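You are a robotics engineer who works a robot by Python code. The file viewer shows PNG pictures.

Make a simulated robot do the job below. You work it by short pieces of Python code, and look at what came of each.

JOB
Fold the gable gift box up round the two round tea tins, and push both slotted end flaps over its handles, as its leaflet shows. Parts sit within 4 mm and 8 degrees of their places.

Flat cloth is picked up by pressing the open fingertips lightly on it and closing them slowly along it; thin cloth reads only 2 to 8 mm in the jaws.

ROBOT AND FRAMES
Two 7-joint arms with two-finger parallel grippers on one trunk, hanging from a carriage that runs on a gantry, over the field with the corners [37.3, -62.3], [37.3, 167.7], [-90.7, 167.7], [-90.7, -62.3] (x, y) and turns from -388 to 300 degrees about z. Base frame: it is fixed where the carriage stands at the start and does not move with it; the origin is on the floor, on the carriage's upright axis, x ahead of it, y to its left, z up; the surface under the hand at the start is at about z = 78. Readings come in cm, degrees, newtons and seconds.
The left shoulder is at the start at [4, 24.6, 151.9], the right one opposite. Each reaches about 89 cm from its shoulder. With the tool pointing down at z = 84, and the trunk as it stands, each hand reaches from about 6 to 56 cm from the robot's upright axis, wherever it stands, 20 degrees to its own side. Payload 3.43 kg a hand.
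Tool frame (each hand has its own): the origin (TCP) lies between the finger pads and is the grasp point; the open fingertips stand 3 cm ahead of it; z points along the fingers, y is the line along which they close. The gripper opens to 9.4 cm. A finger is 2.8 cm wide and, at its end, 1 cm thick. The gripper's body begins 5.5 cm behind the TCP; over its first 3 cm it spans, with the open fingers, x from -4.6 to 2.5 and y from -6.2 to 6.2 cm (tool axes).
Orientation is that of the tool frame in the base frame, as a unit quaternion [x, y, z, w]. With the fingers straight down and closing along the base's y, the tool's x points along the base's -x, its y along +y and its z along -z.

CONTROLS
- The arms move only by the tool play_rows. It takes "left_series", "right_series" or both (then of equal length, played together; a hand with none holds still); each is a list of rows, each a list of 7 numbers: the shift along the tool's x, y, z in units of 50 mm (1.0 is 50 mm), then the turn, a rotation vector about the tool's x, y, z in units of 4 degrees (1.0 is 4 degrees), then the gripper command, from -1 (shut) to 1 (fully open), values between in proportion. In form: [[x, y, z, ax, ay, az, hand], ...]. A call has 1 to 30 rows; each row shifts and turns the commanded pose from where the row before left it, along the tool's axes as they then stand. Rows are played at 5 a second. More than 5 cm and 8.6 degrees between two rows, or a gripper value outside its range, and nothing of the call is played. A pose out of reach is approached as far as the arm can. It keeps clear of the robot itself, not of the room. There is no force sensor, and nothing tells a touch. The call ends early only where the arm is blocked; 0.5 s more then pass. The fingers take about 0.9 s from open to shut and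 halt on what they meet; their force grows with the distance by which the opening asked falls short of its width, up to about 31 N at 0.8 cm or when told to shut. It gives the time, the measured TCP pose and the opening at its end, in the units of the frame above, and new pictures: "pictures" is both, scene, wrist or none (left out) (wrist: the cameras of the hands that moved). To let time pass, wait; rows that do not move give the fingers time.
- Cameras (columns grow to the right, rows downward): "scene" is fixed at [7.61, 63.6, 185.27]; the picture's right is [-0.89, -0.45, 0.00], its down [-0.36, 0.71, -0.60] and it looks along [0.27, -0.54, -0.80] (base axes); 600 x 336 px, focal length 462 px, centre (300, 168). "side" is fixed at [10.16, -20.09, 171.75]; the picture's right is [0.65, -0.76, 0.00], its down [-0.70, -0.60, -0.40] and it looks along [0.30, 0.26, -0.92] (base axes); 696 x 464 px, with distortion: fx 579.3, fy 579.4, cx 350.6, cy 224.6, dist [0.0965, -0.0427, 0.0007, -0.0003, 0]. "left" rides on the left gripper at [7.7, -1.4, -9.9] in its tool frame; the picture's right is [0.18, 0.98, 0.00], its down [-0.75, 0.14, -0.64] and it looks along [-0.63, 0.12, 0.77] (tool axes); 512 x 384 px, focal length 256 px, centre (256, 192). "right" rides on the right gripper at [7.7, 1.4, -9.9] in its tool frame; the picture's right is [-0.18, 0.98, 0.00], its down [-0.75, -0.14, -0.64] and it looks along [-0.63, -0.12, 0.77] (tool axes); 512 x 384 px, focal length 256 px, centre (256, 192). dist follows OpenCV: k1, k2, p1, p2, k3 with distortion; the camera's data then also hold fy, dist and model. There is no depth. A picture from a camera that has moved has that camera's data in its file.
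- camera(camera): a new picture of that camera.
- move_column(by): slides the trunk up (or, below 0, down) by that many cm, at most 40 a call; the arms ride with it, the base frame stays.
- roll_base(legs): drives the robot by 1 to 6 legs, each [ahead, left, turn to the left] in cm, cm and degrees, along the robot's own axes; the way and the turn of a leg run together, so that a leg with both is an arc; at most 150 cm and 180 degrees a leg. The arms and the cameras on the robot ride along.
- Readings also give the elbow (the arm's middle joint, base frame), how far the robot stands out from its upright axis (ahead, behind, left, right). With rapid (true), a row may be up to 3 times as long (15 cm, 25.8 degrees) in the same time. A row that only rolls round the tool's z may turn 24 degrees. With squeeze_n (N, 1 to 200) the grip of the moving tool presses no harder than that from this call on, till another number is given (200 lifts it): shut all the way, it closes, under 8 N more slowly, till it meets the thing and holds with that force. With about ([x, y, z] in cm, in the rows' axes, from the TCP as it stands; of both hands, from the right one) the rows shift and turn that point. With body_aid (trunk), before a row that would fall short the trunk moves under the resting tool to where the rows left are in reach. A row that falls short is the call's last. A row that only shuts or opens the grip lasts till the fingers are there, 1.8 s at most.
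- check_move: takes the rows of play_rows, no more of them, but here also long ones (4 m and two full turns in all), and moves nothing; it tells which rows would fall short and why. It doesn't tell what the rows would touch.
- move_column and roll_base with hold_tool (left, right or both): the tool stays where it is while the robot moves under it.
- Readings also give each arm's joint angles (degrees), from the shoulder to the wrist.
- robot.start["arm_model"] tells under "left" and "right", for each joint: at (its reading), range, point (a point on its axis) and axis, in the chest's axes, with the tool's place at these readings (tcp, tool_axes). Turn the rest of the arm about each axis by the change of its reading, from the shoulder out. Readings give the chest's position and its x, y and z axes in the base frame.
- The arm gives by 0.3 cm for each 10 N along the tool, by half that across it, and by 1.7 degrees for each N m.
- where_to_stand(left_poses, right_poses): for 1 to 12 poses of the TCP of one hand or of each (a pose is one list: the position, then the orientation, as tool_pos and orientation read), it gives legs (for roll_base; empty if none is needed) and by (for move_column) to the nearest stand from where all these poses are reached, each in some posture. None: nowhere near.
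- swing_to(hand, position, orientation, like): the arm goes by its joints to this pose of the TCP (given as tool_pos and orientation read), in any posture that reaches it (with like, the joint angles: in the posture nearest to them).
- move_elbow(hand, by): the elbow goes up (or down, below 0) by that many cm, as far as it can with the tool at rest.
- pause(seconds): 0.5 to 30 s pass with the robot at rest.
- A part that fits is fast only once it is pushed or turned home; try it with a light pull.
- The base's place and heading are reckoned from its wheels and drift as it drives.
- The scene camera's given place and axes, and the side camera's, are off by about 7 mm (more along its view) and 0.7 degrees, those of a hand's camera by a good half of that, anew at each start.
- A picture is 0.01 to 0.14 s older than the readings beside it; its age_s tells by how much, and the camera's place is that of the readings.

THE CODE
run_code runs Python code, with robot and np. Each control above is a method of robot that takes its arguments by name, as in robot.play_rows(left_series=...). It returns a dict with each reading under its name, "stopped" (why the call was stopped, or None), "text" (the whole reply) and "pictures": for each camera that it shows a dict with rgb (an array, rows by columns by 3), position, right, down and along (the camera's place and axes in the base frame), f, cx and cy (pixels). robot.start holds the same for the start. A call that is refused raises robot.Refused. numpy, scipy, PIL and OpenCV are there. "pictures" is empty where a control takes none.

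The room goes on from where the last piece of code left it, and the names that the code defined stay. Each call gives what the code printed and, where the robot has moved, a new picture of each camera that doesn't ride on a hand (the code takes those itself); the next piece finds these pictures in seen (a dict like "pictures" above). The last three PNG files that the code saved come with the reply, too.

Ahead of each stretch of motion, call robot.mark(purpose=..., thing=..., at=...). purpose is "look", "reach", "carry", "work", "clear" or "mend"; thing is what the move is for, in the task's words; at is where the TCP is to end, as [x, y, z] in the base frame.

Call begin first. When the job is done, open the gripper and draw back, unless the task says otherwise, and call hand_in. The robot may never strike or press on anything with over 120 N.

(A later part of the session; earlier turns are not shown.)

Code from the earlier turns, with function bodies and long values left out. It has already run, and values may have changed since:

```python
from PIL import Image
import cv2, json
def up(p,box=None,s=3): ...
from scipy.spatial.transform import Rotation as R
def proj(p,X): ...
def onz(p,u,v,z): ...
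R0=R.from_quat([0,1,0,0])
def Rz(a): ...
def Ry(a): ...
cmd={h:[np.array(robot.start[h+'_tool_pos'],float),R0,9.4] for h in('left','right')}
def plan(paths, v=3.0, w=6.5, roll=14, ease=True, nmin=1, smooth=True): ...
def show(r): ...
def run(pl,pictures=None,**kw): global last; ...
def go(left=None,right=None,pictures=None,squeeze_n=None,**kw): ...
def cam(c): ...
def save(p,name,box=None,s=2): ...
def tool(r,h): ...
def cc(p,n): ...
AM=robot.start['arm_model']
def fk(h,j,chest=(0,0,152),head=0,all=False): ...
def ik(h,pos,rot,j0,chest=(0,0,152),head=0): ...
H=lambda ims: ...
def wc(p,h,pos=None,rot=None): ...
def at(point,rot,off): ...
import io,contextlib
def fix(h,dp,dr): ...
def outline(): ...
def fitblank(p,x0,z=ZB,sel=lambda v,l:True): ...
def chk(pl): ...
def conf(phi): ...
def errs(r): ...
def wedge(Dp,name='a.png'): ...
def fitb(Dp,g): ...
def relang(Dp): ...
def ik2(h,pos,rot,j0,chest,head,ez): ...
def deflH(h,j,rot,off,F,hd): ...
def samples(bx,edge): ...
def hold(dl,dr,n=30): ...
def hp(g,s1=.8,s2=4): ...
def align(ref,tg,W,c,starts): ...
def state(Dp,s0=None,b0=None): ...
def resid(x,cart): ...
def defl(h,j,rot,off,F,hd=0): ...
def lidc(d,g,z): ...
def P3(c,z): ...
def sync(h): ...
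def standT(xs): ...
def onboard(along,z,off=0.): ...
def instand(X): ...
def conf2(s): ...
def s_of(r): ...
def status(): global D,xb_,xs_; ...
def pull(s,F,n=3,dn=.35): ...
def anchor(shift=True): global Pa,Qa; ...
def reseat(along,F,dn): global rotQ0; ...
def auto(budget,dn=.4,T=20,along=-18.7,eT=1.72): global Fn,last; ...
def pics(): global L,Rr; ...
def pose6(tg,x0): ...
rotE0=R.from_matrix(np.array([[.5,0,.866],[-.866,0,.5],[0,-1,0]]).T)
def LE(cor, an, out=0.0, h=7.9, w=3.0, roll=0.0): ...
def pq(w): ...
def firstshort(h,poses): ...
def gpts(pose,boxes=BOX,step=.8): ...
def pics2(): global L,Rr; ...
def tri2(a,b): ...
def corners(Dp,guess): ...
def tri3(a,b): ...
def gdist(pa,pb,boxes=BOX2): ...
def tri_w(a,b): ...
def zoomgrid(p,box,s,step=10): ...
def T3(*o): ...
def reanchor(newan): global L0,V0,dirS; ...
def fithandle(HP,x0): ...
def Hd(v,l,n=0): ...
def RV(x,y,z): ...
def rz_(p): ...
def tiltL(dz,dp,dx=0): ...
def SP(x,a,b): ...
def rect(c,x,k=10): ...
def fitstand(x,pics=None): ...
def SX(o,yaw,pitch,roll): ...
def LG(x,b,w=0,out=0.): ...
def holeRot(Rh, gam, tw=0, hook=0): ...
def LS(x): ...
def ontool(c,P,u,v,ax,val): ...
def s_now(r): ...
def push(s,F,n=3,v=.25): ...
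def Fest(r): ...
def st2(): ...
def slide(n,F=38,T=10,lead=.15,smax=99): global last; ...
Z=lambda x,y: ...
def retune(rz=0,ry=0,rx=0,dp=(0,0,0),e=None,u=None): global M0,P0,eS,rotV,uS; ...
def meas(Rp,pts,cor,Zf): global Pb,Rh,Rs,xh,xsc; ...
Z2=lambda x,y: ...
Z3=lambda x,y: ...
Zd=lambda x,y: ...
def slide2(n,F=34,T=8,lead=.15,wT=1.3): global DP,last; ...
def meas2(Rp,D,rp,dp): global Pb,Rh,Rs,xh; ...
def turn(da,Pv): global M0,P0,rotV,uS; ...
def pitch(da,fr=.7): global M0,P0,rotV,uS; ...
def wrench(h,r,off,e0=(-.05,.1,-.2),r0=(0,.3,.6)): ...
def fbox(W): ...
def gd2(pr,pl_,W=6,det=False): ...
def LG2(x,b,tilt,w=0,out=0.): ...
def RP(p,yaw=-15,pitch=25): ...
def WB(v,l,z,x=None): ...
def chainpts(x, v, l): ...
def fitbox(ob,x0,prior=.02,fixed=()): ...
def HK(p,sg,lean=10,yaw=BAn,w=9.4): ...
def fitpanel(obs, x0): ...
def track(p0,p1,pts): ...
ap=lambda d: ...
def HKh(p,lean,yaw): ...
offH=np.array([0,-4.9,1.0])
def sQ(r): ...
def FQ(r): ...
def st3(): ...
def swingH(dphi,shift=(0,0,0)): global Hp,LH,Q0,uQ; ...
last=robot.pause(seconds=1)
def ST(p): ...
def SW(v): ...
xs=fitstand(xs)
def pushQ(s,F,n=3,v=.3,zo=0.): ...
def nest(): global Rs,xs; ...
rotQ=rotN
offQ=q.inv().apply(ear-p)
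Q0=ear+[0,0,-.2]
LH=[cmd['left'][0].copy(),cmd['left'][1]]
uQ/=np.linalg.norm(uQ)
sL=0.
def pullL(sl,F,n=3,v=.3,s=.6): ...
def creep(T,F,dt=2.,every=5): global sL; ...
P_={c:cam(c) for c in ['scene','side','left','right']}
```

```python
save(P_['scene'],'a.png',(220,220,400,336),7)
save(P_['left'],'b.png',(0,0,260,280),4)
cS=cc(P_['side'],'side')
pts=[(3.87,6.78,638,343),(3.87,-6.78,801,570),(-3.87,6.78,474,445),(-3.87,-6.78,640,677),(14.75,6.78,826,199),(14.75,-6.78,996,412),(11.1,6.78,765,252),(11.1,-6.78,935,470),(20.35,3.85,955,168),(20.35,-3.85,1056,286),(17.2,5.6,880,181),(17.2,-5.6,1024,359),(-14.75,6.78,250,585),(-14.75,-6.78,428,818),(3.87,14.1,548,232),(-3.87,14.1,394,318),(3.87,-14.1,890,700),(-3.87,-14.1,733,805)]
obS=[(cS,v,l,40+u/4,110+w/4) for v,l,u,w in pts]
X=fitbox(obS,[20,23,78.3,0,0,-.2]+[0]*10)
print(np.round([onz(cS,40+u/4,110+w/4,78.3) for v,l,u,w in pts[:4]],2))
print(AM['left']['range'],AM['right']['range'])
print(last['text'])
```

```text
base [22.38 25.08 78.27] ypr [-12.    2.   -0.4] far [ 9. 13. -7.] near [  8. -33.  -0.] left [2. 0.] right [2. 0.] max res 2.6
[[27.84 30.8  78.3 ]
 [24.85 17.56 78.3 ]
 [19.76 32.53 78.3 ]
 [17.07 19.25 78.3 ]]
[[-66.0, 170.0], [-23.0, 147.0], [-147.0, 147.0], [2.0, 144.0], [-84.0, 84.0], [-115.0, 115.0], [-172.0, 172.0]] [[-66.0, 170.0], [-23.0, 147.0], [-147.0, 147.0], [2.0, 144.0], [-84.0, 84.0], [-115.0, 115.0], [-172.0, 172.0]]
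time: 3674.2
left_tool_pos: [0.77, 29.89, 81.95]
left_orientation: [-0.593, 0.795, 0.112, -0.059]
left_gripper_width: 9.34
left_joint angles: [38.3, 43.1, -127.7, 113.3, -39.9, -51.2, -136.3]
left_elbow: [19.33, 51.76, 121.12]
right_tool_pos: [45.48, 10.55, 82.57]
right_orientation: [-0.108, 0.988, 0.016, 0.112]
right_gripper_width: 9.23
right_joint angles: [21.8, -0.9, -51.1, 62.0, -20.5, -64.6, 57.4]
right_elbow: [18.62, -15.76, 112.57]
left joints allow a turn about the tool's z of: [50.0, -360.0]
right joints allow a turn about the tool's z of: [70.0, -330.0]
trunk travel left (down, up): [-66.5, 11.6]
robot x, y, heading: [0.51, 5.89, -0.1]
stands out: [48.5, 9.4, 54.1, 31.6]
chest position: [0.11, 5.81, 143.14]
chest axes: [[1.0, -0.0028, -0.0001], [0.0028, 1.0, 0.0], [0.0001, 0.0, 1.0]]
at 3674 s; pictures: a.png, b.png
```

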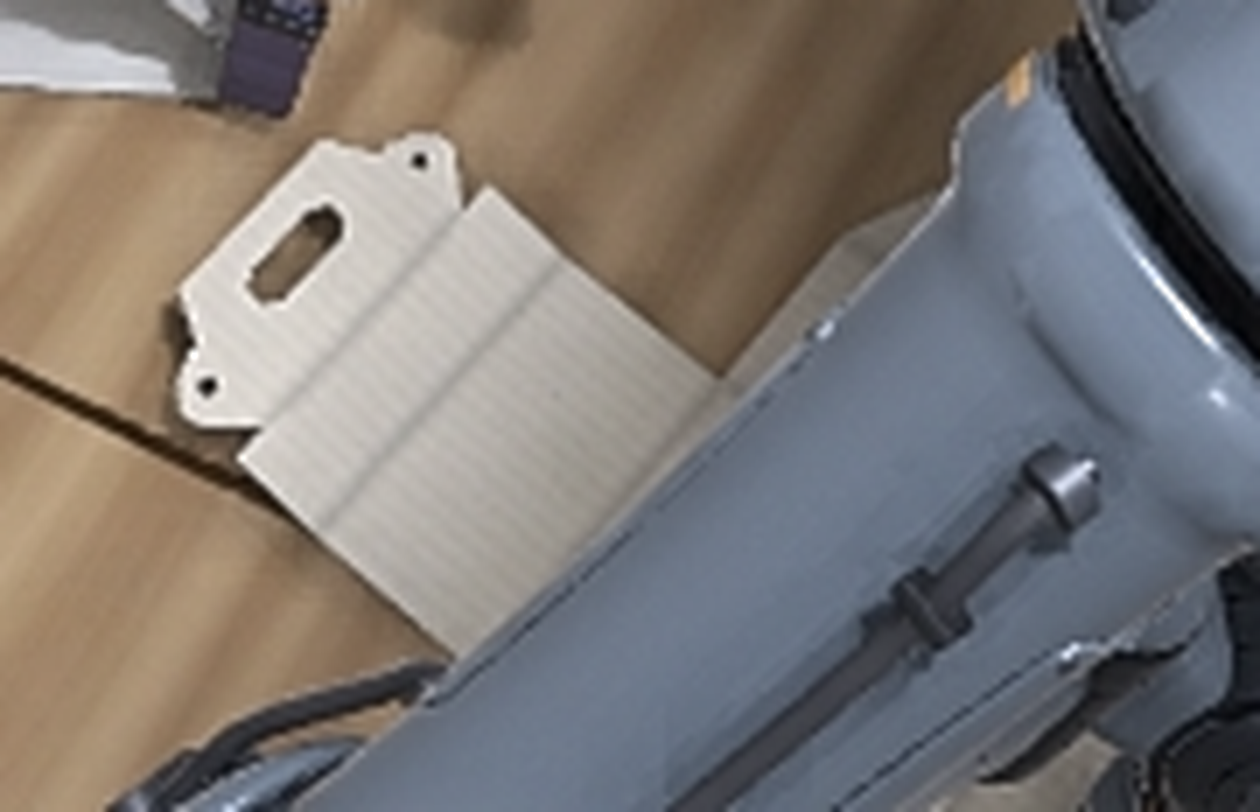

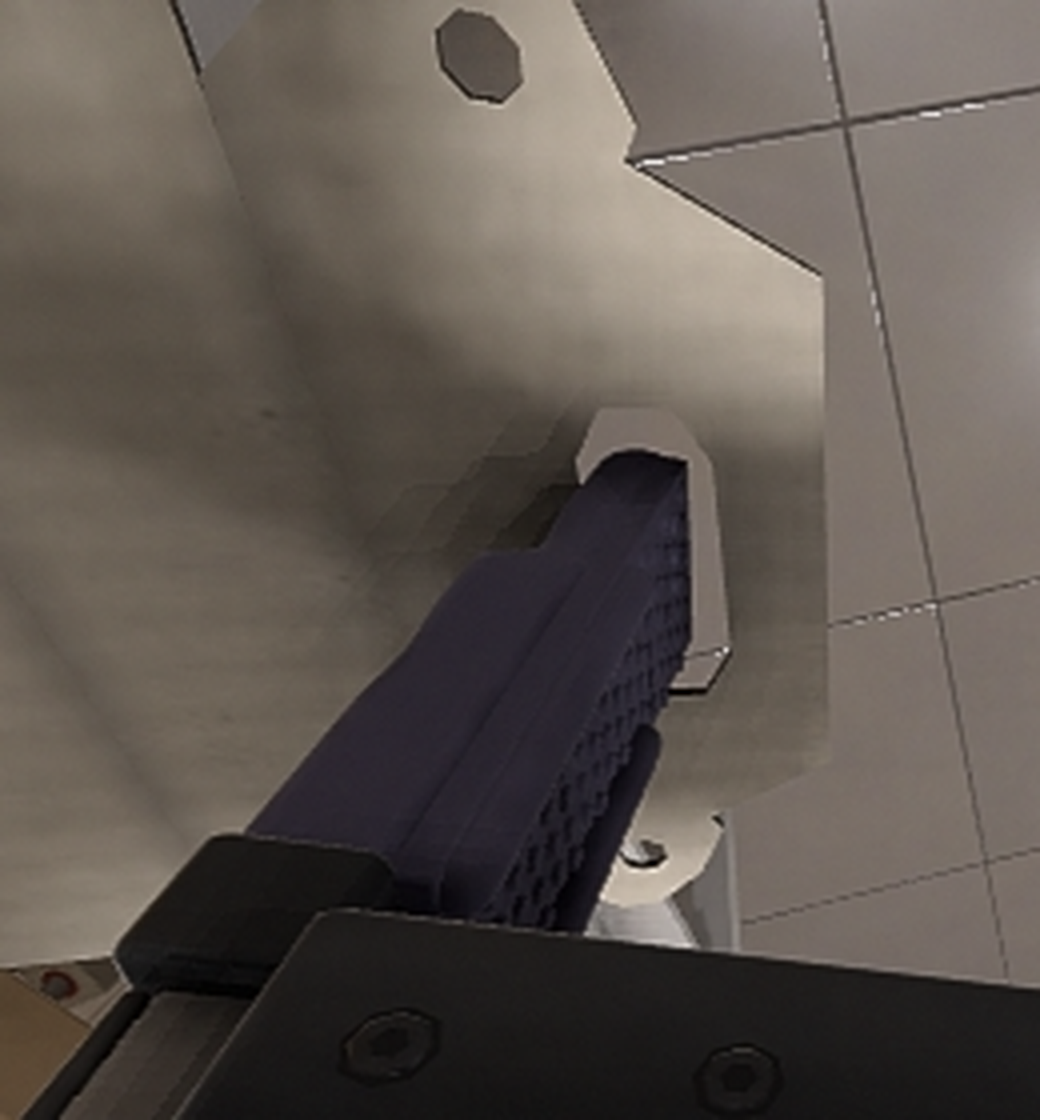

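```python
pl_,ql=tool(last,'left')
cL=wc(P_['left'],'left',pl_,ql);cC=cc(P_['scene'],'scene')
obL=[(cL,v,l,u/4,w/4) for v,l,u,w in [(-17.2,-5.6,480,56),(-18.4,-4.82,627,160),(-20.35,-3.85,823,275),(-14.75,-5.35,202,75),(-17.2,5.6,645,855),(-20.35,3.85,828,760)]]
obC=[(cC,v,l,220+u/7,220+w/7) for v,l,u,w in [(17.2,-5.6,418,160),(17.2,5.6,208,386),(20.35,-3.85,325,140),(20.35,3.85,178,293),(14.75,-6.78,487,187),(14.75,6.78,238,460),(3.87,-6.78,722,378)]]
X=fitbox(obS+obL+obC,X)
for v in [-20.35,-18.1,-14.75,-11.1,-3.87,3.87,11.1,14.75,20.35]: print(v,chainpts(X,v,0).round(2))
print('tip',(pl_+ql.apply([0,-5.36,3])).round(2))
print(np.round([proj(c,chainpts(X,v,l))-[u,w] for c,v,l,u,w in obS+obL+obC],1).tolist())
```

```text
base [22.37 25.03 78.42] ypr [-12.1   1.4   0.2] far [ 8. 15. -8.] near [  6. -30.  24.] left [ 0. -0.] right [3. 0.] max res 2.6
-20.35 [ 2.8  29.25 78.2 ]
-18.1 [ 5.   28.77 78.14]
-14.75 [ 8.28 28.07 78.05]
-11.1 [11.57 27.35 79.44]
-3.87 [18.58 25.85 78.52]
3.87 [26.15 24.22 78.33]
11.1 [33.17 22.7  79.17]
14.75 [36.48 21.99 80.54]
20.35 [41.79 20.84 81.89]
tip [ 5.07 28.76 77.72]
[[-1.4, 0.7], [-0.6, 0.4], [0.9, -1.4], [0.3, -0.6], [-0.6, -0.4], [-0.0, 0.9], [0.1, -0.1], [-0.0, 0.3], [0.5, -1.0], [0.2, -0.0], [0.1, 0.1], [-0.0, 0.3], [2.5, -1.1], [-2.3, 2.6], [-0.1, -0.3], [-0.1, 0.5], [0.4, -0.5], [-0.2, 0.5], [0.8, 1.4], [0.4, 0.8], [-0.2, -1.0], [-1.5, -1.6], [-0.3, -1.2], [0.7, 0.6], [0.1, 0.4], [-0.1, 0.3], [-0.5, -0.2], [-0.4, -0.3], [0.5, -0.2], [-0.2, 0.3], [-0.2, 0.8]]
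at 3674 s; pictures: none, as the robot has not moved
```

```python
ob2=[o for o in obS if not(o[1]==-14.75 and o[2]==-6.78)]+[(cS,-11.1,6.78,40+330/4,110+535/4),(cS,-11.1,-6.78,40+490/4,110+768/4)]+obL+obC
X=fitbox(ob2,np.r_[X[:6],8,15,-8,0,0,0,0,0,0,0])
for v in [-20.35,-18.1,-14.75,-11.1,-3.87,3.87,11.1,14.75,20.35]: print(v,chainpts(X,v,0).round(2))
print(np.round([proj(c,chainpts(X,v,l))-[u,w] for c,v,l,u,w in ob2],1).tolist())
def overlay(c,X,box,s,col=(255,0,0)):
    im=np.array(up(c,box,s));O,Hh=outline()
    lines=O+Hh+[[(v,-6.78),(v,6.78)] for v in(-14.75,-11.1,-3.87,3.87,11.1,14.75)]+[[(-3.87,l),(3.87,l)] for l in(-14.1,-6.78,6.78,14.1)]+[[(.57,g*15.1),(.33,g*18.3),(-.33,g*18.3),(-.57,g*15.1),(.57,g*15.1)] for g in(1,-1)]
    for poly in lines:
        Q=[]
        for a,b in zip(poly[:-1],poly[1:]):
            for t in np.linspace(0,1,30): Q.append(chainpts(X,*(np.array(a)*(1-t)+np.array(b)*t)))
        Q=np.array(Q);k=(Q-np.array(c['position']))@np.array(c['along'])>.5
        if k.sum()<2: continue
        uv=(proj(c,Q[k])-(box[:2] if box else 0))*s
        cv2.polylines(im,[np.clip(uv,-5000,5000).round().astype(np.int32)],False,col,1,cv2.LINE_AA)
    return im
Image.fromarray(overlay(cS,X,(40,110,360,370),4)).save('a.png')
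```

```text
base [22.41 25.01 78.26] ypr [-12.1   0.9  -0.2] far [  8.  16. -10.] near [  6. -27.  22.] left [2. 0.] right [4. 0.] max res 2.6
-20.35 [ 2.78 29.23 78.27]
-18.1 [ 4.98 28.76 78.16]
-14.75 [ 8.25 28.05 78.  ]
-11.1 [11.62 27.33 79.21]
-3.87 [18.63 25.82 78.32]
3.87 [26.2  24.19 78.2 ]
11.1 [33.21 22.69 79.13]
14.75 [36.48 21.99 80.59]
20.35 [41.81 20.85 81.85]
[[-0.8, 1.0], [-0.2, 0.4], [1.6, -0.9], [0.8, -0.4], [-0.6, -0.5], [-0.1, 0.6], [0.4, 0.1], [0.2, 0.2], [0.6, -0.9], [0.2, -0.1], [0.1, 0.1], [-0.0, 0.1], [2.6, -0.7], [0.1, -0.6], [0.2, 0.4], [0.7, -0.8], [0.1, 0.3], [-1.6, -2.2], [-1.3, 0.7], [1.1, 1.1], [0.8, 0.6], [0.4, -0.7], [-0.9, -2.3], [0.0, -1.9], [1.1, 0.8], [0.0, 0.3], [-0.2, 0.4], [-0.6, -0.1], [-0.5, -0.2], [0.5, -0.4], [-0.3, 0.3], [-0.3, 0.7]]
at 3674 s; pictures: a.png
```

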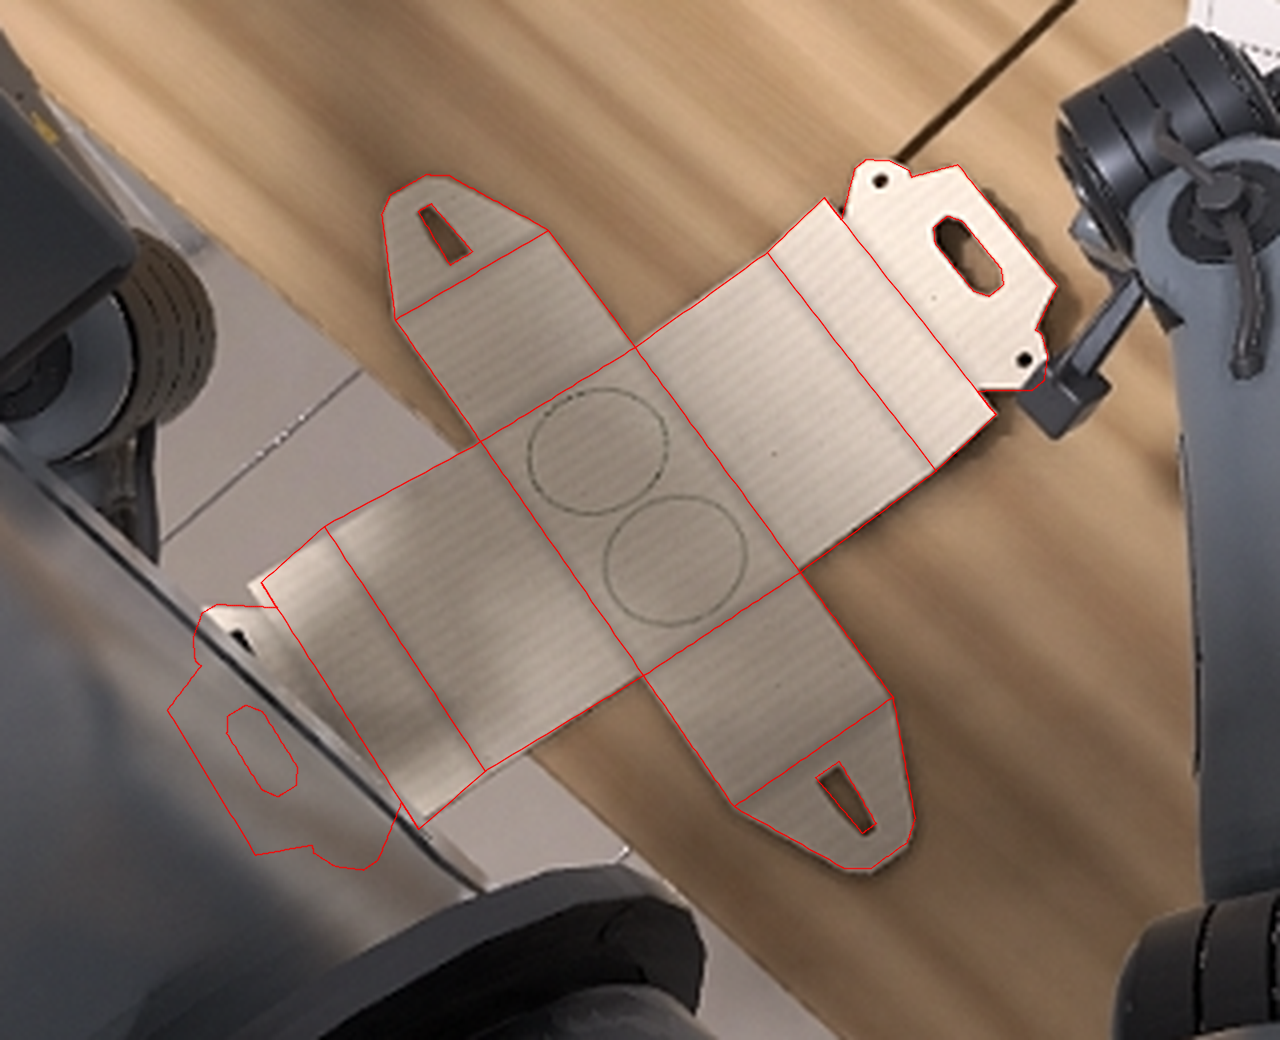

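```python
ZM=78.22
def HF(C,yaw,sg,a,b,c):
    Rb=Rz(yaw);A=np.radians([a,a+b,a+b+c])
    r=3.87+7.23*np.cos(A[0])+3.65*np.cos(A[1]);h=7.23*np.sin(A[0])+3.65*np.sin(A[1])
    return np.array([C[0],C[1],ZM])+Rb.apply([sg*r,0,h]),Rb.apply([sg*np.cos(A[2]),0,np.sin(A[2])]),Rb.apply([0,1,0])
def frame(xt,zt): return R.from_matrix(np.c_[xt,np.cross(zt,xt),zt])
def LP(C,yaw,abc,beta=35,d=2.6,l=3.3,w=0,back=0):
    Pb,u,lh=HF(C,yaw,-1,*abc);s,c=np.sin(np.radians(beta)),np.cos(np.radians(beta))
    zt=-c*lh-s*u;return [Pb+d*u+l*lh-(3+back)*zt,frame(c*u-s*lh,zt),w]
def RPn(C,yaw,abc,gam=0,d=2.0,l=-.6,w=0,back=0):
    Pb,u,lh=HF(C,yaw,1,*abc);s,c=np.sin(np.radians(gam)),np.cos(np.radians(gam))
    zt=-c*u+s*lh;return [Pb+d*u+l*lh-(3+back)*zt,frame(-(c*lh+s*u),zt),w]
p,r_,pts=fk('right',last['right_joint angles'],last['chest position'],0,True);print(np.round(pts,1),p.round(1))
NP=[(0,0,0),(25,8,0),(50,14,0),(80,20,-10),(88,55,-53),(90,90,-90)]
FP=[(20,25,0),(35,28,-8),(55,28,-10),(75,28,-13),(80,55,-45),(80,90,-80)]
def track(h,poses,j0,chest,head):
    js=[];es=[];j=np.array(j0,float)
    for P in poses:
        j,e=ik(h,P[0],P[1],j,chest,head);js.append(j);es.append(e)
    js=np.array(js);rg=np.array(AM[h]['range']);mg=np.minimum(js-rg[:,0],rg[:,1]-js).min(0)
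    return js,max(es),mg
C0=(22.5,8)
import itertools,time
t0=time.time()
for ch,hd in [((0,6,143),0),((0,6,130),0),((-6,10,130),0),((5,0,135),20),((0,-5,135),20),((5,-12,135),40),((8,-8,140),40)]:
    o=[]
    for beta in(35,55):
        js,e,mg=track('left',[LP(C0,0,x,beta) for x in NP][::-1],[20,40,-60,90,0,-30,-90],ch,hd);o.append('L%d e%.1f m%.0f'%(beta,e,mg.min()))
    for gam in(0,20):
        js,e,mg=track('right',[RPn(C0,0,x,gam) for x in FP][::-1],[18,10,-53,68,-23,-40,100],ch,hd);o.append('R%d e%.1f m%.0f'%(gam,e,mg.min()))
    print(ch,hd,o)
print(time.time()-t0)
```

```text
[[  4.1 -11.5 143.1]
 [  4.1 -18.8 143.1]
 [  7.9 -18.6 133.7]
 [ 18.5 -15.8 112.5]
 [ 38.1   2.7 103.3]
 [ 41.1   9.5 100.9]
 [ 42.3   9.8  95.6]] [45.2 10.6 82.4]
(0, 6, 143) 0 ['L35 e25.3 m0', 'L55 e34.0 m0', 'R0 e0.0 m0', 'R20 e0.0 m6']
(0, 6, 130) 0 ['L35 e47.6 m0', 'L55 e43.7 m0', 'R0 e24.0 m0', 'R20 e0.0 m14']
(-6, 10, 130) 0 ['L35 e39.0 m0', 'L55 e35.1 m0', 'R0 e23.6 m0', 'R20 e0.0 m12']
(5, 0, 135) 20 ['L35 e31.8 m0', 'L55 e52.6 m0', 'R0 e17.2 m0', 'R20 e0.0 m13']
(0, -5, 135) 20 ['L35 e26.8 m0', 'L55 e52.3 m0', 'R0 e11.7 m0', 'R20 e0.0 m21']
(5, -12, 135) 40 ['L35 e22.0 m0', 'L55 e46.3 m0', 'R0 e11.6 m0', 'R20 e6.6 m0']
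(8, -8, 140) 40 ['L35 e19.7 m0', 'L55 e49.8 m0', 'R0 e5.3 m0', 'R20 e0.0 m19']
24.063725471496582
at 3674 s; pictures: none, as the robot has not moved
```

```python
def rod(ax,t):
    K=np.array([[0,-ax[2],ax[1]],[ax[2],0,-ax[0]],[-ax[1],ax[0],0]]);return np.eye(3)+np.sin(t)*K+(1-np.cos(t))*K@K
AMn={h:dict(at=np.array(AM[h]['at'],float),p=np.array(AM[h]['point'],float),ax=np.array([np.array(a)/np.linalg.norm(a) for a in AM[h]['axis']]),tcp=np.array(AM[h]['tcp'],float),T=np.array(AM[h]['tool_axes'],float).T,rg=np.array(AM[h]['range'],float)) for h in('left','right')}
def fkj(h,j):
    m=AMn[h];Rm=np.eye(3);t=np.zeros(3);P=np.zeros((7,3));A=np.zeros((7,3))
    for i in range(7):
        P[i]=Rm@m['p'][i]+t;A[i]=Rm@m['ax'][i];Rj=rod(m['ax'][i],np.radians(j[i]-m['at'][i]));t=t+Rm@(m['p'][i]-Rj@m['p'][i]);Rm=Rm@Rj
    p=Rm@m['tcp']+t;return p,Rm@m['T'],np.r_[np.cross(A,p-P).T,A.T*30],P
def ik2(h,pos,rot,j0,chest,head=0,n=40,k0=.15):
    Hm=Rz(-head).as_matrix();pos=Hm@(np.array(pos)-chest);Rt=Hm@rot.as_matrix();rg=AMn[h]['rg'];mid=rg.mean(1);half=(rg[:,1]-rg[:,0])/2;j=np.array(j0,float)
    for it in range(n):
        p,Rm,J,_=fkj(h,j);e=np.r_[pos-p,30*R.from_matrix(Rt@Rm.T).as_rotvec()];z=(j-mid)/half
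        Wi=1/(1+30*np.abs(z)**12);Ji=(Wi[:,None]*J.T)@np.linalg.inv(J@(Wi[:,None]*J.T)+.5*np.eye(6))
        g=-k0*z**5*(it<n-6);dj=Ji@e+(np.eye(7)-Ji@J)@g;dj*=min(1,.3/max(1e-9,np.abs(dj).max()));j=np.clip(j+np.degrees(dj),rg[:,0]+.5,rg[:,1]-.5)
    p,Rm,J,_=fkj(h,j);return j,np.linalg.norm(np.r_[pos-p,30*R.from_matrix(Rt@Rm.T).as_rotvec()])
def densify(L,n=3): 
    L=np.array(L,float);return [L[i]+(L[i+1]-L[i])*k/n for i in range(len(L)-1) for k in range(n)]+[L[-1]]
def track(h,poses,j0,chest,head=0,n=14):
    js=[];es=[];j=np.array(j0,float)
    for i,P in enumerate(poses):
        j,e=ik2(h,P[0],P[1],j,chest,head,60 if i==0 else n);js.append(j);es.append(e)
    js=np.array(js);rg=AMn[h]['rg'];return js,np.array(es),np.minimum(js-rg[:,0],rg[:,1]-js).min(1)
t0=time.time()
jl=np.array(last['left_joint angles'])
for ch in [(0,6,143),(-10,6,135),(-15,10,128)]:
  for beta in(20,35,55):
    js,e,mg=track('left',[LP(C0,0,x,beta) for x in densify(NP,2)][::-1],jl,ch,0)
    print(ch,beta,'e',e.round(0),'mg',mg.round(0),js[0].round(0),js[-1].round(0))
print(time.time()-t0)
```

```text
(0, 6, 143) 20 e [ 0.  0.  0.  0.  0.  0.  4. 11. 14. 13. 15.] mg [22. 21. 20. 19. 17.  3.  0.  0.  0.  0.  0.] [  43.   48. -121.   97.   14.   25. -150.] [ -13.    3.  -77.    7.   83.   83. -172.]
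(0, 6, 143) 35 e [ 0.  0.  0.  0.  0.  0.  8. 16. 18. 17. 18.] mg [21. 21. 21. 19. 17.  0.  0.  0.  0.  0.  0.] [  47.   51. -119.  108.    2.    5. -151.] [ -18.   -2.  -57.    8.   80.   88. -172.]
(0, 6, 143) 55 e [ 0.  0.  0.  0.  0.  0. 16. 24. 24. 19. 26.] mg [27. 25. 22. 19. 17.  1.  0.  0.  0.  0.  0.] [  48.   48. -111.  117.  -18.  -22. -142.] [ -29.   -6. -146.    2.   84.  -46. -172.]
(-10, 6, 135) 20 e [ 0.  0.  0.  0.  0.  0.  1. 10. 16. 19. 20.] mg [30. 30. 29. 28. 27. 11.  0.  0.  0.  0.  0.] [  53.   53. -112.  103.    1.   26. -142.] [  23.   21. -146.   58.   84.   14. -172.]
(-10, 6, 135) 35 e [ 0.  0.  0.  0.  0.  0.  3. 14. 21. 23. 24.] mg [31. 30. 28. 24. 22. 13.  0.  0.  0.  0.  0.] [  57.   54. -108.  112.  -14.    8. -141.] [  15.   18. -146.   57.   84.   -1. -172.]
(-10, 6, 135) 55 e [ 0.  0.  0.  0.  0.  0.  6. 23. 28. 32. 28.] mg [26. 24. 22. 19. 16.  8.  0.  0.  0.  0.  0.] [  57.   49.  -96.  118.  -38.  -14. -130.] [   4.    9. -146.   48.   84.  -26. -172.]
(-15, 10, 128) 20 e [ 0.  0.  0.  0.  0.  0.  0.  7. 16. 23. 25.] mg [37. 35. 32. 28. 25. 20.  3.  0.  0.  0.  0.] [  58.   52. -104.  107.   -7.   21. -135.] [  43.   23. -146.   84.   84.   15. -172.]
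(-15, 10, 128) 35 e [ 0.  0.  0.  0.  0.  0.  0. 12. 22. 27. 29.] mg [31. 29. 26. 23. 20. 12.  3.  0.  0.  0.  0.] [  61.   51.  -97.  113.  -24.    6. -131.] [  33.   21. -146.   86.   84.   -0. -172.]
(-15, 10, 128) 55 e [ 0.  0.  0.  0.  0.  0.  0. 21. 32. 37. 38.] mg [28. 26. 24. 20. 17.  7.  2.  0.  0.  0.  0.] [  67.   42.  -92.  116.  -48.   -9. -117.] [  17.   16. -142.   85.   84.  -16. -172.]
1.3902533054351807
at 3674 s; pictures: none, as the robot has not moved
```

```python
rng=np.random.default_rng(0)
def best(h,poses,chest,head=0,N=8,seeds=()):
    rg=AMn[h]['rg'];out=[]
    for j0 in list(seeds)+[rg[:,0]+(rg[:,1]-rg[:,0])*rng.uniform(.15,.85,7) for _ in range(N)]:
        j,e=ik2(h,poses[0][0],poses[0][1],j0,chest,head,50)
        if e>.3: continue
        if any(np.abs(j-o[1][0]).max()<8 for o in out): continue
        js,es,mg=track(h,poses,j,chest,head);out.append((mg.min()-10*es.max(),js,es,mg))
    out.sort(key=lambda o:-o[0]);return out
def flip(P): return [P[0],P[1]*Rz(180),P[2]]
t0=time.time()
for ch in [(0,6,143),(-10,6,135),(-15,10,128)]:
  for beta in(20,40):
    for fl in(0,1):
      Ps=[LP(C0,0,x,beta) for x in densify(NP,2)]
      if fl: Ps=[flip(P) for P in Ps]
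      o=best('left',Ps[::-1],ch,0,6,[jl])
      if o: print(ch,beta,fl,'e',o[0][2].round(0),'mg',o[0][3].round(0),o[0][1][0].round(0),o[0][1][-1].round(0))
print(time.time()-t0)
```

```text
(0, 6, 143) 20 0 e [0. 0. 0. 0. 0. 0. 0. 0. 0. 0. 0.] mg [ 9.  8.  6.  6.  6. 17. 25. 25. 29. 37. 47.] [-18.  20.  -9.  89. -75.   2. 162.] [-17.  24. -54.  50. -33.  66.  59.]
(0, 6, 143) 20 1 e [0. 0. 0. 0. 0. 0. 0. 0. 0. 0. 0.] mg [47. 44. 41. 38. 36. 35. 38. 45. 54. 53. 49.] [ 15.  52. -78.  97. -16.  25.  13.] [-13.  27. -80.  51.  27.  66. -74.]
(0, 6, 143) 40 0 e [ 0.  0.  0.  0.  0.  0. 10. 18. 20. 18. 19.] mg [22. 22. 22. 21. 19.  0.  0.  0.  0.  0.  0.] [  48.   51. -118.  111.   -2.   -2. -150.] [ -21.    0.  -71.   11.   83.   67. -172.]
(0, 6, 143) 40 1 e [0. 0. 0. 0. 0. 0. 0. 0. 0. 0. 0.] mg [34. 31. 28. 26. 23. 21. 25. 35. 46. 39. 36.] [ 16.  53. -76. 110. -24.  -4.  18.] [-24.  13. -64.  38.  47.  72. -61.]
(-10, 6, 135) 20 0 e [ 0.  0.  0.  0.  0.  0.  1. 10. 16. 19. 20.] mg [30. 30. 29. 28. 27. 11.  0.  0.  0.  0.  0.] [  53.   53. -112.  103.    1.   26. -142.] [  23.   21. -146.   58.   84.   14. -172.]
(-10, 6, 135) 20 1 e [0. 0. 0. 0. 0. 0. 0. 0. 0. 0. 0.] mg [42. 40. 37. 33. 30. 26. 26. 30. 37. 48. 59.] [ 21.  52. -65. 102. -30.  23.  22.] [ -7.  42. -77.  82.  16.  50. -76.]
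(-10, 6, 135) 40 0 e [ 0.  0.  0.  0.  0.  0.  4. 16. 23. 25. 26.] mg [30. 28. 26. 22. 19. 13.  0.  0.  0.  0.  0.] [  57.   54. -105.  114.  -19.    2. -139.] [  13.   16. -146.   56.   84.   -7. -172.]
(-10, 6, 135) 40 1 e [0. 0. 0. 0. 0. 0. 0. 0. 0. 0. 0.] mg [31. 29. 26. 23. 20. 14. 13. 19. 29. 45. 39.] [ 36.  54. -78. 113. -33.  -0.  35.] [-15.  35. -79.  78.  45.  45. -65.]
(-15, 10, 128) 20 0 e [ 0.  0.  0.  0.  0.  0.  0.  7. 16. 23. 25.] mg [37. 35. 32. 28. 25. 20.  3.  0.  0.  0.  0.] [  58.   52. -103.  107.   -7.   21. -135.] [  43.   23. -146.   84.   84.   15. -172.]
(-15, 10, 128) 20 1 e [0. 0. 0. 0. 0. 0. 0. 0. 0. 0. 0.] mg [39. 36. 34. 30. 26. 20. 18. 19. 25. 34. 46.] [ 22.  46. -52. 105. -42.  16.  29.] [ -7.  46. -69.  98.   7.  37. -78.]
(-15, 10, 128) 40 0 e [ 0.  0.  0.  0.  0.  0.  0. 13. 24. 29. 31.] mg [29. 27. 25. 22. 18. 10.  4.  0.  0.  0.  0.] [  61.   50.  -94.  115.  -31.    1. -129.] [  30.   20. -146.   86.   84.   -5. -172.]
(-15, 10, 128) 40 1 e [0. 0. 0. 0. 0. 0. 0. 0. 0. 0. 0.] mg [31. 29. 26. 22. 19. 10.  6.  9. 17. 30. 47.] [ 39.  47. -65. 113. -48.  -3.  44.] [-12.  40. -78.  97.  37.  31. -74.]
5.845017194747925
at 3674 s; pictures: none, as the robot has not moved
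```

```python
print(rotE0.as_matrix().round(2))
xsT=SX([55.6,25.1,78.95],-1.8,0,0)
jr=np.array(last['right_joint angles'])
for ch in [(0,6,143),(0,6,135),(0,6,128),(8,6,135),(12,6,143)]:
  print('==',ch)
  for gam in(0,10,20,30):
    js,e,mg=track('right',[RPn(C0,0,x,gam) for x in densify(FP,2)][::-1],[18,10,-53,68,-23,-40,100],ch,0)
    print('R',gam,'e',e.max().round(1),'mg',mg.round(0),js[0].round(0),js[-1].round(0))
  for b in(8,14,20):
    o=best('left',[LG(xs,b,3,7),LG(xs,b),LG(xsT,b),LG(xsT,b,3,7)],ch,0,5,[jl])
    if o: print('Lstand',b,'e',o[0][2].round(0),'mg',o[0][3].round(0),o[0][1][0].round(0),o[0][1][2].round(0))
  js,e,mg=track('left',[flip(LP(C0,0,x,40)) for x in densify(NP,2)][::-1],[16,53,-76,110,-24,-4,18],ch,0);print('L',e.max().round(1),mg.round(0))
```

```text
[[ 0.5  -0.87  0.  ]
 [ 0.    0.   -1.  ]
 [ 0.87  0.5   0.  ]]
== (0, 6, 143)
R 0 e 14.2 mg [16. 16. 16. 16. 17. 18. 18. 16.  9.  0.  0.] [  65.    3. -116.  102.  -68.  -30.   99.] [  65.  -22. -146.   24.  -42.   80.   76.]
R 10 e 5.9 mg [21. 20. 20. 21. 21. 21. 21. 20. 17.  9.  0.] [  54.   17. -104.  107.  -63.  -39.   81.] [  65.  -15. -146.   32.  -33.   72.   81.]
R 20 e 0.0 mg [28. 26. 25. 25. 25. 23. 23. 22. 21. 19.  7.] [ 34.  29. -84. 110. -56. -44.  54.] [  62.  -11. -140.   28.  -46.   68.   66.]
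R 30 e 0.0 mg [33. 32. 31. 31. 32. 26. 23. 23. 22. 22. 19.] [ 25.  36. -77. 111. -44. -37.  37.] [  59.   -4. -124.   30.  -54.   60.   56.]
Lstand 8 e [ 0.  0.  9. 10.] mg [34. 24.  8.  8.] [ 27.  22. -84.  36.  31.  61. -92.] [  43.    9.  -87.   10.   -3.   86. -109.]
Lstand 14 e [0. 0. 8. 9.] mg [52. 45.  8.  8.] [  29.   32.  -77.   54.   14.   54. -103.] [ 47.  10. -88.  10.   4.  87. -98.]
Lstand 20 e [0. 0. 7. 8.] mg [60. 52.  9.  8.] [ 36.  38. -84.  62.  20.  49. -93.] [  54.   11.  -90.   11.  -14.   87. -110.]
L 0.0 [34. 31. 29. 26. 23. 21. 25. 35. 44. 41. 36.]
== (0, 6, 135)
R 0 e 4.3 mg [17. 17. 17. 17. 18. 19. 18. 17. 14.  9.  0.] [  82.   -1. -118.  114.  -67.  -19.  113.] [  77.  -21. -146.   40.  -55.   73.   68.]
R 10 e 0.0 mg [19. 19. 20. 20. 20. 21. 21. 21. 19. 17. 11.] [  73.   12. -112.  119.  -65.  -29.  102.] [  73.  -12. -133.   40.  -67.   61.   57.]
R 20 e 0.0 mg [22. 20. 20. 21. 22. 24. 24. 23. 22. 21. 19.] [  59.   27. -100.  122.  -60.  -36.   82.] [  71.    0. -118.   50.  -65.   50.   59.]
R 30 e 0.0 mg [20. 19. 19. 19. 20. 25. 25. 24. 24. 24. 22.] [ 38.  37. -81. 124. -54. -37.  58.] [  67.   10. -108.   57.  -62.   44.   61.]
Lstand 8 e [0. 0. 5. 5.] mg [62. 54.  8.  8.] [  28.   39.  -80.   69.   17.   46. -102.] [  50.   11.  -90.   10.   -9.   90. -109.]
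Lstand 14 e [0. 0. 3. 4.] mg [64. 59.  9.  9.] [ 34.  44. -83.  76.  17.  42. -97.] [ 53.  12. -90.  11.  -2.  90. -98.]
Lstand 20 e [0. 0. 3. 4.] mg [63. 62.  8.  8.] [  32.   47.  -69.   81.    2.   41. -102.] [ 59.  11. -91.  10.  -7.  91. -98.]
L 0.0 [19. 17. 14. 12.  9.  7. 10. 19. 32. 41. 35.]
== (0, 6, 128)
R 0 e 0.0 mg [18. 19. 19. 19. 19. 20. 20. 18. 16. 14.  7.] [  95.   -2. -115.  123.  -66.   -9.  122.] [  85.  -16. -138.   50.  -71.   67.   60.]
R 10 e 0.0 mg [16. 15. 15. 16. 17. 22. 22. 21. 20. 18. 16.] [  88.    9. -112.  128.  -64.  -19.  114.] [  83.   -3. -124.   59.  -68.   55.   65.]
R 20 e 0.0 mg [12. 12. 11. 12. 14. 22. 24. 24. 23. 22. 20.] [  76.   23. -105.  132.  -62.  -28.  100.] [  79.    8. -114.   67.  -64.   48.   69.]
R 30 e 0.0 mg [11. 10. 10. 10. 12. 20. 26. 26. 25. 24. 24.] [ 57.  36. -90. 133. -59. -32.  79.] [  74.   17. -106.   73.  -60.   43.   70.]
Lstand 8 e [0. 0. 0. 1.] mg [59. 63.  8.  8.] [  33.   48.  -82.   85.   16.   38. -100.] [ 53.  12. -91.  10.   0.  93. -97.]
Lstand 14 e [0. 0. 0. 1.] mg [54. 58. 12.  8.] [ 37.  52. -80.  90.  13.  35. -96.] [ 58.  14. -91.  14.  -0.  91. -92.]
Lstand 20 e [0. 0. 0. 1.] mg [51. 55. 11.  8.] [ 32.  53. -63.  93.  -3.  34. -99.] [ 63.  13. -91.  13.  -1.  92. -88.]
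L 5.0 [8. 6. 4. 1. 0. 0. 0. 0. 0. 0. 9.]
== (8, 6, 135)
R 0 e 0.0 mg [14. 14. 14. 15. 16. 18. 19. 19. 18. 16. 14.] [  79.   -9. -121.  121.  -70.  -24.  129.] [  74.   -8. -125.   61.  -70.   44.   67.]
R 10 e 0.0 mg [17. 16. 15. 16. 16. 21. 22. 22. 21. 20. 18.] [  72.    4. -118.  126.  -67.  -37.  118.] [  71.    3. -116.   69.  -66.   37.   70.]
R 20 e 0.0 mg [14. 13. 12. 12. 13. 19. 24. 24. 23. 23. 22.] [  54.   23. -105.  130.  -63.  -48.   91.] [  67.   13. -108.   75.  -62.   32.   70.]
R 30 e 0.0 mg [13. 12. 11. 11. 12. 18. 24. 25. 25. 25. 24.] [ 22.  38. -77. 131. -53. -50.  52.] [  60.   21. -100.   79.  -60.   29.   68.]
Lstand 8 e [0. 0. 0. 0.] mg [60. 61. 27.  8.] [  23.   46.  -85.   82.   24.   42. -105.] [  44.   21.  -92.   29.    5.   84. -101.]
Lstand 14 e [0. 0. 0. 0.] mg [55. 58. 36. 26.] [  27.   52.  -83.   89.   19.   38. -104.] [  50.   27.  -91.   40.    0.   79. -101.]
Lstand 20 e [0. 0. 0. 0.] mg [49. 52. 39. 29.] [ 33.  57. -83.  95.  17.  36. -99.] [ 55.  30. -91.  45.  -3.  76. -98.]
L 0.0 [13. 10.  8.  6.  4.  5. 11. 23. 37. 33. 28.]
== (12, 6, 143)
R 0 e 0.0 mg [12. 12. 12. 13. 13. 16. 18. 18. 17. 15. 12.] [  60.   -7. -124.  110.  -72.  -38.  120.] [  61.  -11. -125.   48.  -71.   37.   60.]
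R 10 e 0.0 mg [17. 16. 16. 17. 17. 20. 21. 21. 20. 19. 18.] [  46.   13. -111.  115.  -67.  -53.   95.] [  59.    0. -115.   58.  -66.   30.   62.]
R 20 e 0.0 mg [24. 23. 22. 22. 21. 19. 21. 22. 22. 22. 21.] [ 13.  33. -81. 120. -43. -61.  39.] [  55.   10. -107.   64.  -63.   26.   61.]
R 30 e 0.0 mg [23. 22. 20. 20. 21. 27. 23. 23. 23. 24. 24.] [  8.  40. -80. 121. -25. -48.  20.] [ 49.  17. -97.  68. -60.  23.  58.]
Lstand 8 e [0. 0. 2. 3.] mg [49. 51.  8.  8.] [  18.   36.  -90.   62.   35.   50. -101.] [  38.   12.  -91.   10.   -5.   91. -117.]
Lstand 14 e [0. 0. 0. 1.] mg [56. 59.  8.  8.] [  22.   44.  -88.   75.   28.   46. -103.] [  42.   12.  -91.   10.    2.   92. -106.]
Lstand 20 e [0. 0. 0. 0.] mg [59. 60. 29.  9.] [  16.   49.  -69.   85.    8.   43. -112.] [  48.   22.  -90.   31.   -7.   83. -109.]
L 0.0 [26. 24. 21. 19. 18. 21. 29. 38. 36. 30. 21.]
at 3674 s; pictures: none, as the robot has not moved
```

```python
fix('left',np.array([0,1.1,.7]),[.9,.2,-.5])
Cb=X[:3].copy();yb=-12.1
rotD=Rz(yb)*Rz(90)*R0
pL=cmd['left'][0];pR=cmd['right'][0]
rotT=Rz(0)*R0
wl=[[pL+[0.3,0,4],cmd['left'][1],9.4],[np.array([13,27,88.5]),rotD,7],[np.r_[Cb[:2],84.],rotD,5]]
wr=[[pR+[-.8,.2,4],cmd['right'][1],9.4],[np.array([36,-3,93.]),Rz(10)*Ry(-5)*R0,8.8],[np.array([26,-15,94.]),Rz(0)*R0,8.4]]
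pl=plan({'left':wl,'right':wr})
print(min(gdist(a,b) for a,b in zip(pl['left'],pl['right'])))
if chk(pl):
    robot.mark(purpose='mend',thing='box blank',at=wl[-1][0].tolist())
    r=run(pl,'wrist')
    Image.fromarray(H([np.array(up(r['pictures']['left'],None,1.5)),np.array(up(r['pictures']['right'],None,1.5))])).save('c.png')
```

```text
21.700490661757566
14 every row is in reach
left [22.86 24.63 84.45] err [ 0.4473 -0.3782  0.45  ] rot err [0.3 0.2 0. ] w 4.95 j [52.1, 41.5, -114.1, 109.8, -48.3, -41.8, -133.6]
right [ 26.17 -14.96  93.94] err [ 0.17  0.04 -0.06] rot err [0.1 0.7 0.6] w 8.43 j [-26.8, -11.1, 8.3, 124.1, -42.5, -98.9, 29.1]
t 3678.2 stopped None chest [0.12, 5.8, 143.14]
at 3678 s; pictures: scene, side, c.png
```

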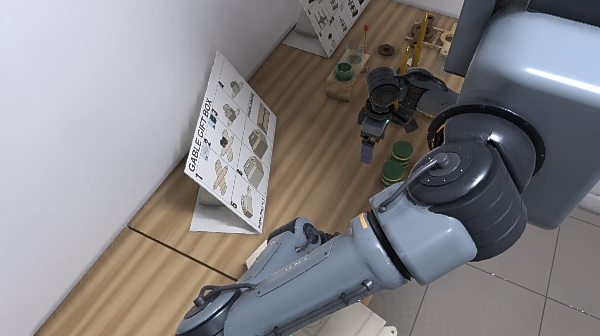

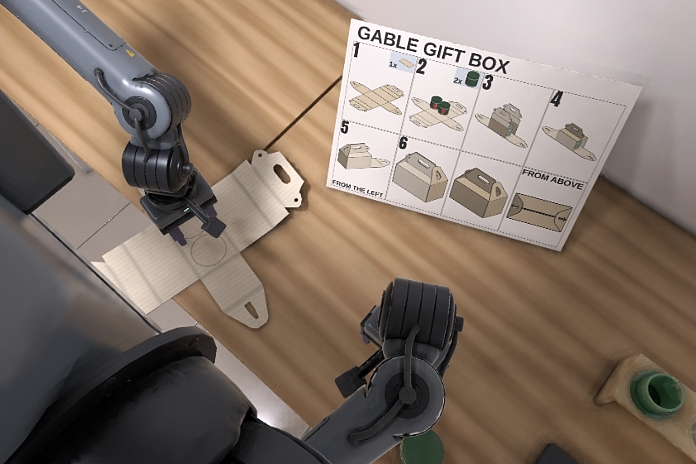

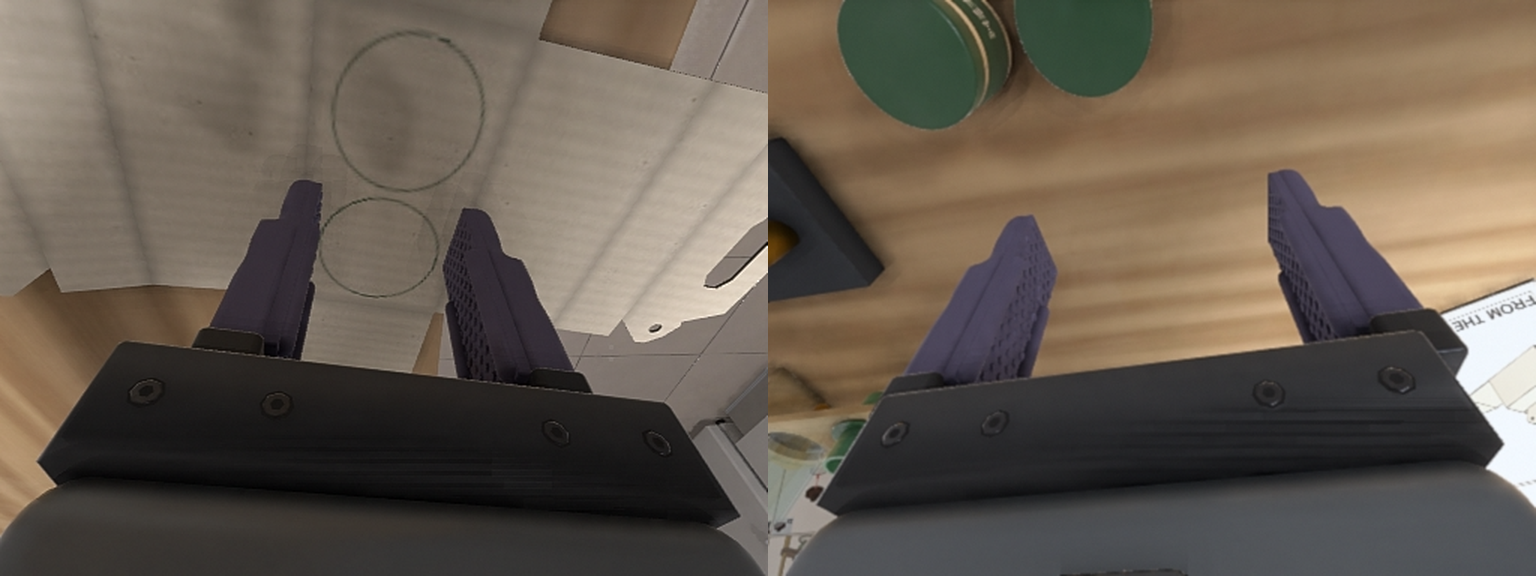

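```python
fix('left',np.array([.4,-.33,.45]),[.3,.2,0])
robot.mark(purpose='mend',thing='box blank',at=[22.5,8.3,81.05])
r=go(left=[[np.r_[Cb[:2],81.6],rotD,5]],v=1.5)
ez=errs(r)[0][2]
r=go(left=[[np.r_[Cb[:2],81.02-ez],rotD,5]],v=.3)
r=go(left=[[np.array([22.3,16.5,81.02-ez]),Rz(-7)*Rz(90)*R0,5],[np.array([22.5,8.3,81.02-ez]),Rz(0)*Rz(90)*R0,5]],v=1.3,pictures='wrist')
save(r['pictures']['left'],'c.png',None,2)
```

```text
left [22.35 25.11 81.44] err [-0.0627  0.1018 -0.16  ] rot err [0.3 0.2 0. ] w 4.95 j [49.7, 40.3, -115.7, 105.0, -42.5, -41.2, -138.3]
right [ 26.17 -14.96  93.94] err [ 0.17  0.04 -0.06] rot err [0.1 0.7 0.6] w 8.43 j [-26.8, -11.1, 8.3, 124.1, -42.5, -98.8, 29.1]
t 3679.4 stopped None chest [0.11, 5.8, 143.14]
left [22.44 25.11 81.19] err [0.0273 0.1018 0.01  ] rot err [0.2 0.1 0. ] w 4.94 j [49.4, 40.1, -115.8, 104.3, -41.8, -41.0, -138.9]
right [ 26.17 -14.94  93.95] err [ 0.17  0.06 -0.05] rot err [0.1 0.7 0.6] w 8.43 j [-26.8, -11.1, 8.3, 124.1, -42.5, -98.8, 29.1]
t 3680.0 stopped None chest [0.12, 5.81, 143.15]
left [22.49  8.46 81.26] err [-0.01  0.16  0.08] rot err [ 0.1 -0.2  0.1] w 4.93 j [42.3, 14.9, -104.5, 90.2, -59.8, -45.9, -111.1]
right [ 26.17 -14.95  93.94] err [ 0.17  0.05 -0.06] rot err [0.1 0.7 0.6] w 8.43 j [-26.8, -11.1, 8.3, 124.1, -42.5, -98.9, 29.1]
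t 3683.5 stopped None chest [0.12, 5.81, 143.14]
at 3683 s; pictures: scene, side, c.png
```

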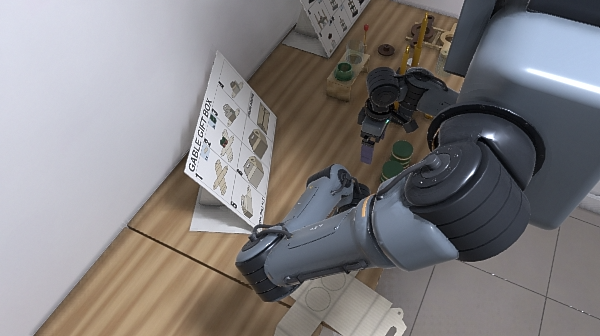

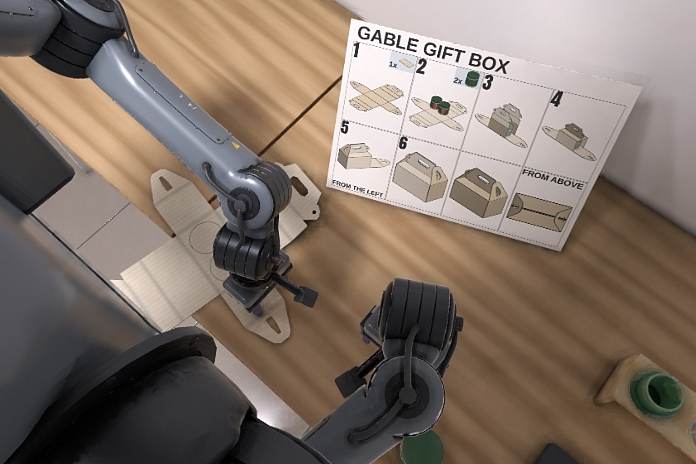

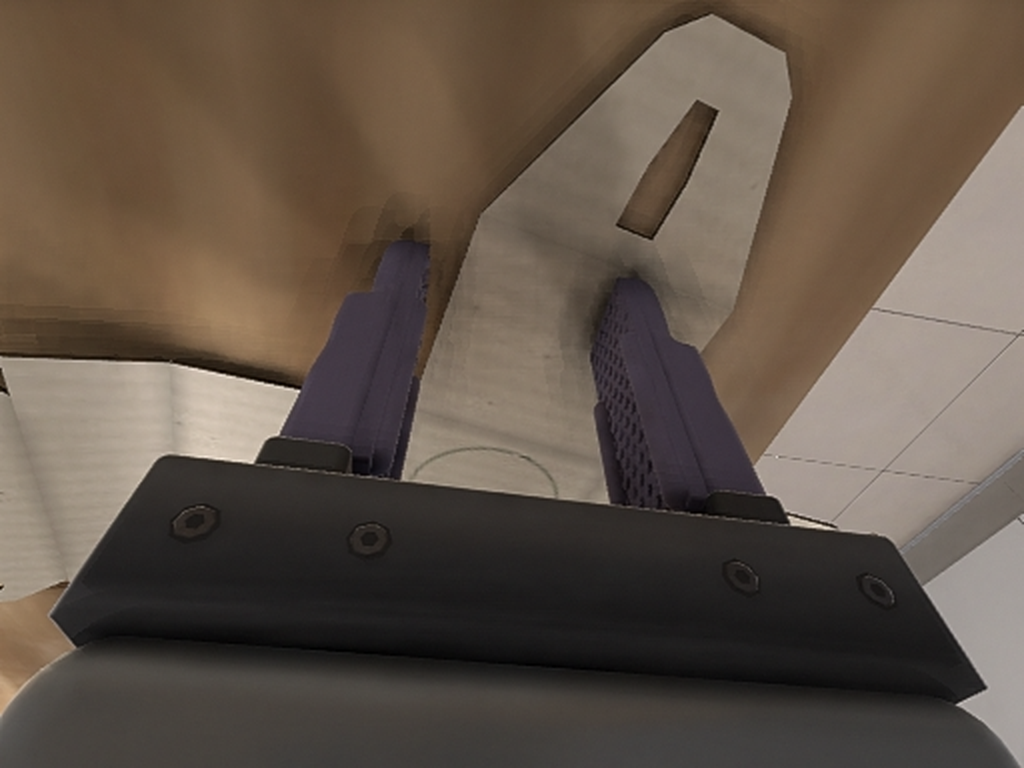

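```python
cS=cc(seen['side'],'side');pl_,ql=tool(last,'left');cL=wc(r['pictures']['left'],'left',pl_,ql)
print([onz(cL,u/2,w/2,78.3).round(2) for u,w in[(482,212),(738,305),(712,15),(788,52),(706,106),(635,231)]])
x=fitblank(cS,[23.2,21,-12],sel=lambda v,l:abs(v)<11);x=fitblank(cS,x,sel=lambda v,l:abs(v)<11);print(x)
X=np.r_[x[:2],78.3,0,0,np.radians(x[2]),8,16,-10,0,0,0,0,0,0,0]
Image.fromarray(overlay(cS,X,(60,110,380,370),4)).save('a.png')
```

```text
[array([23.92,  5.95, 78.3 ]), array([16.29,  7.29, 78.3 ]), array([19.96,  1.09, 78.3 ]), array([18.12,  1.38, 78.3 ]), array([19.38,  2.65, 78.3 ]), array([19.95,  5.72, 78.3 ])]
[ 22.4922  20.793  -10.5441]
at 3683 s; pictures: a.png
```

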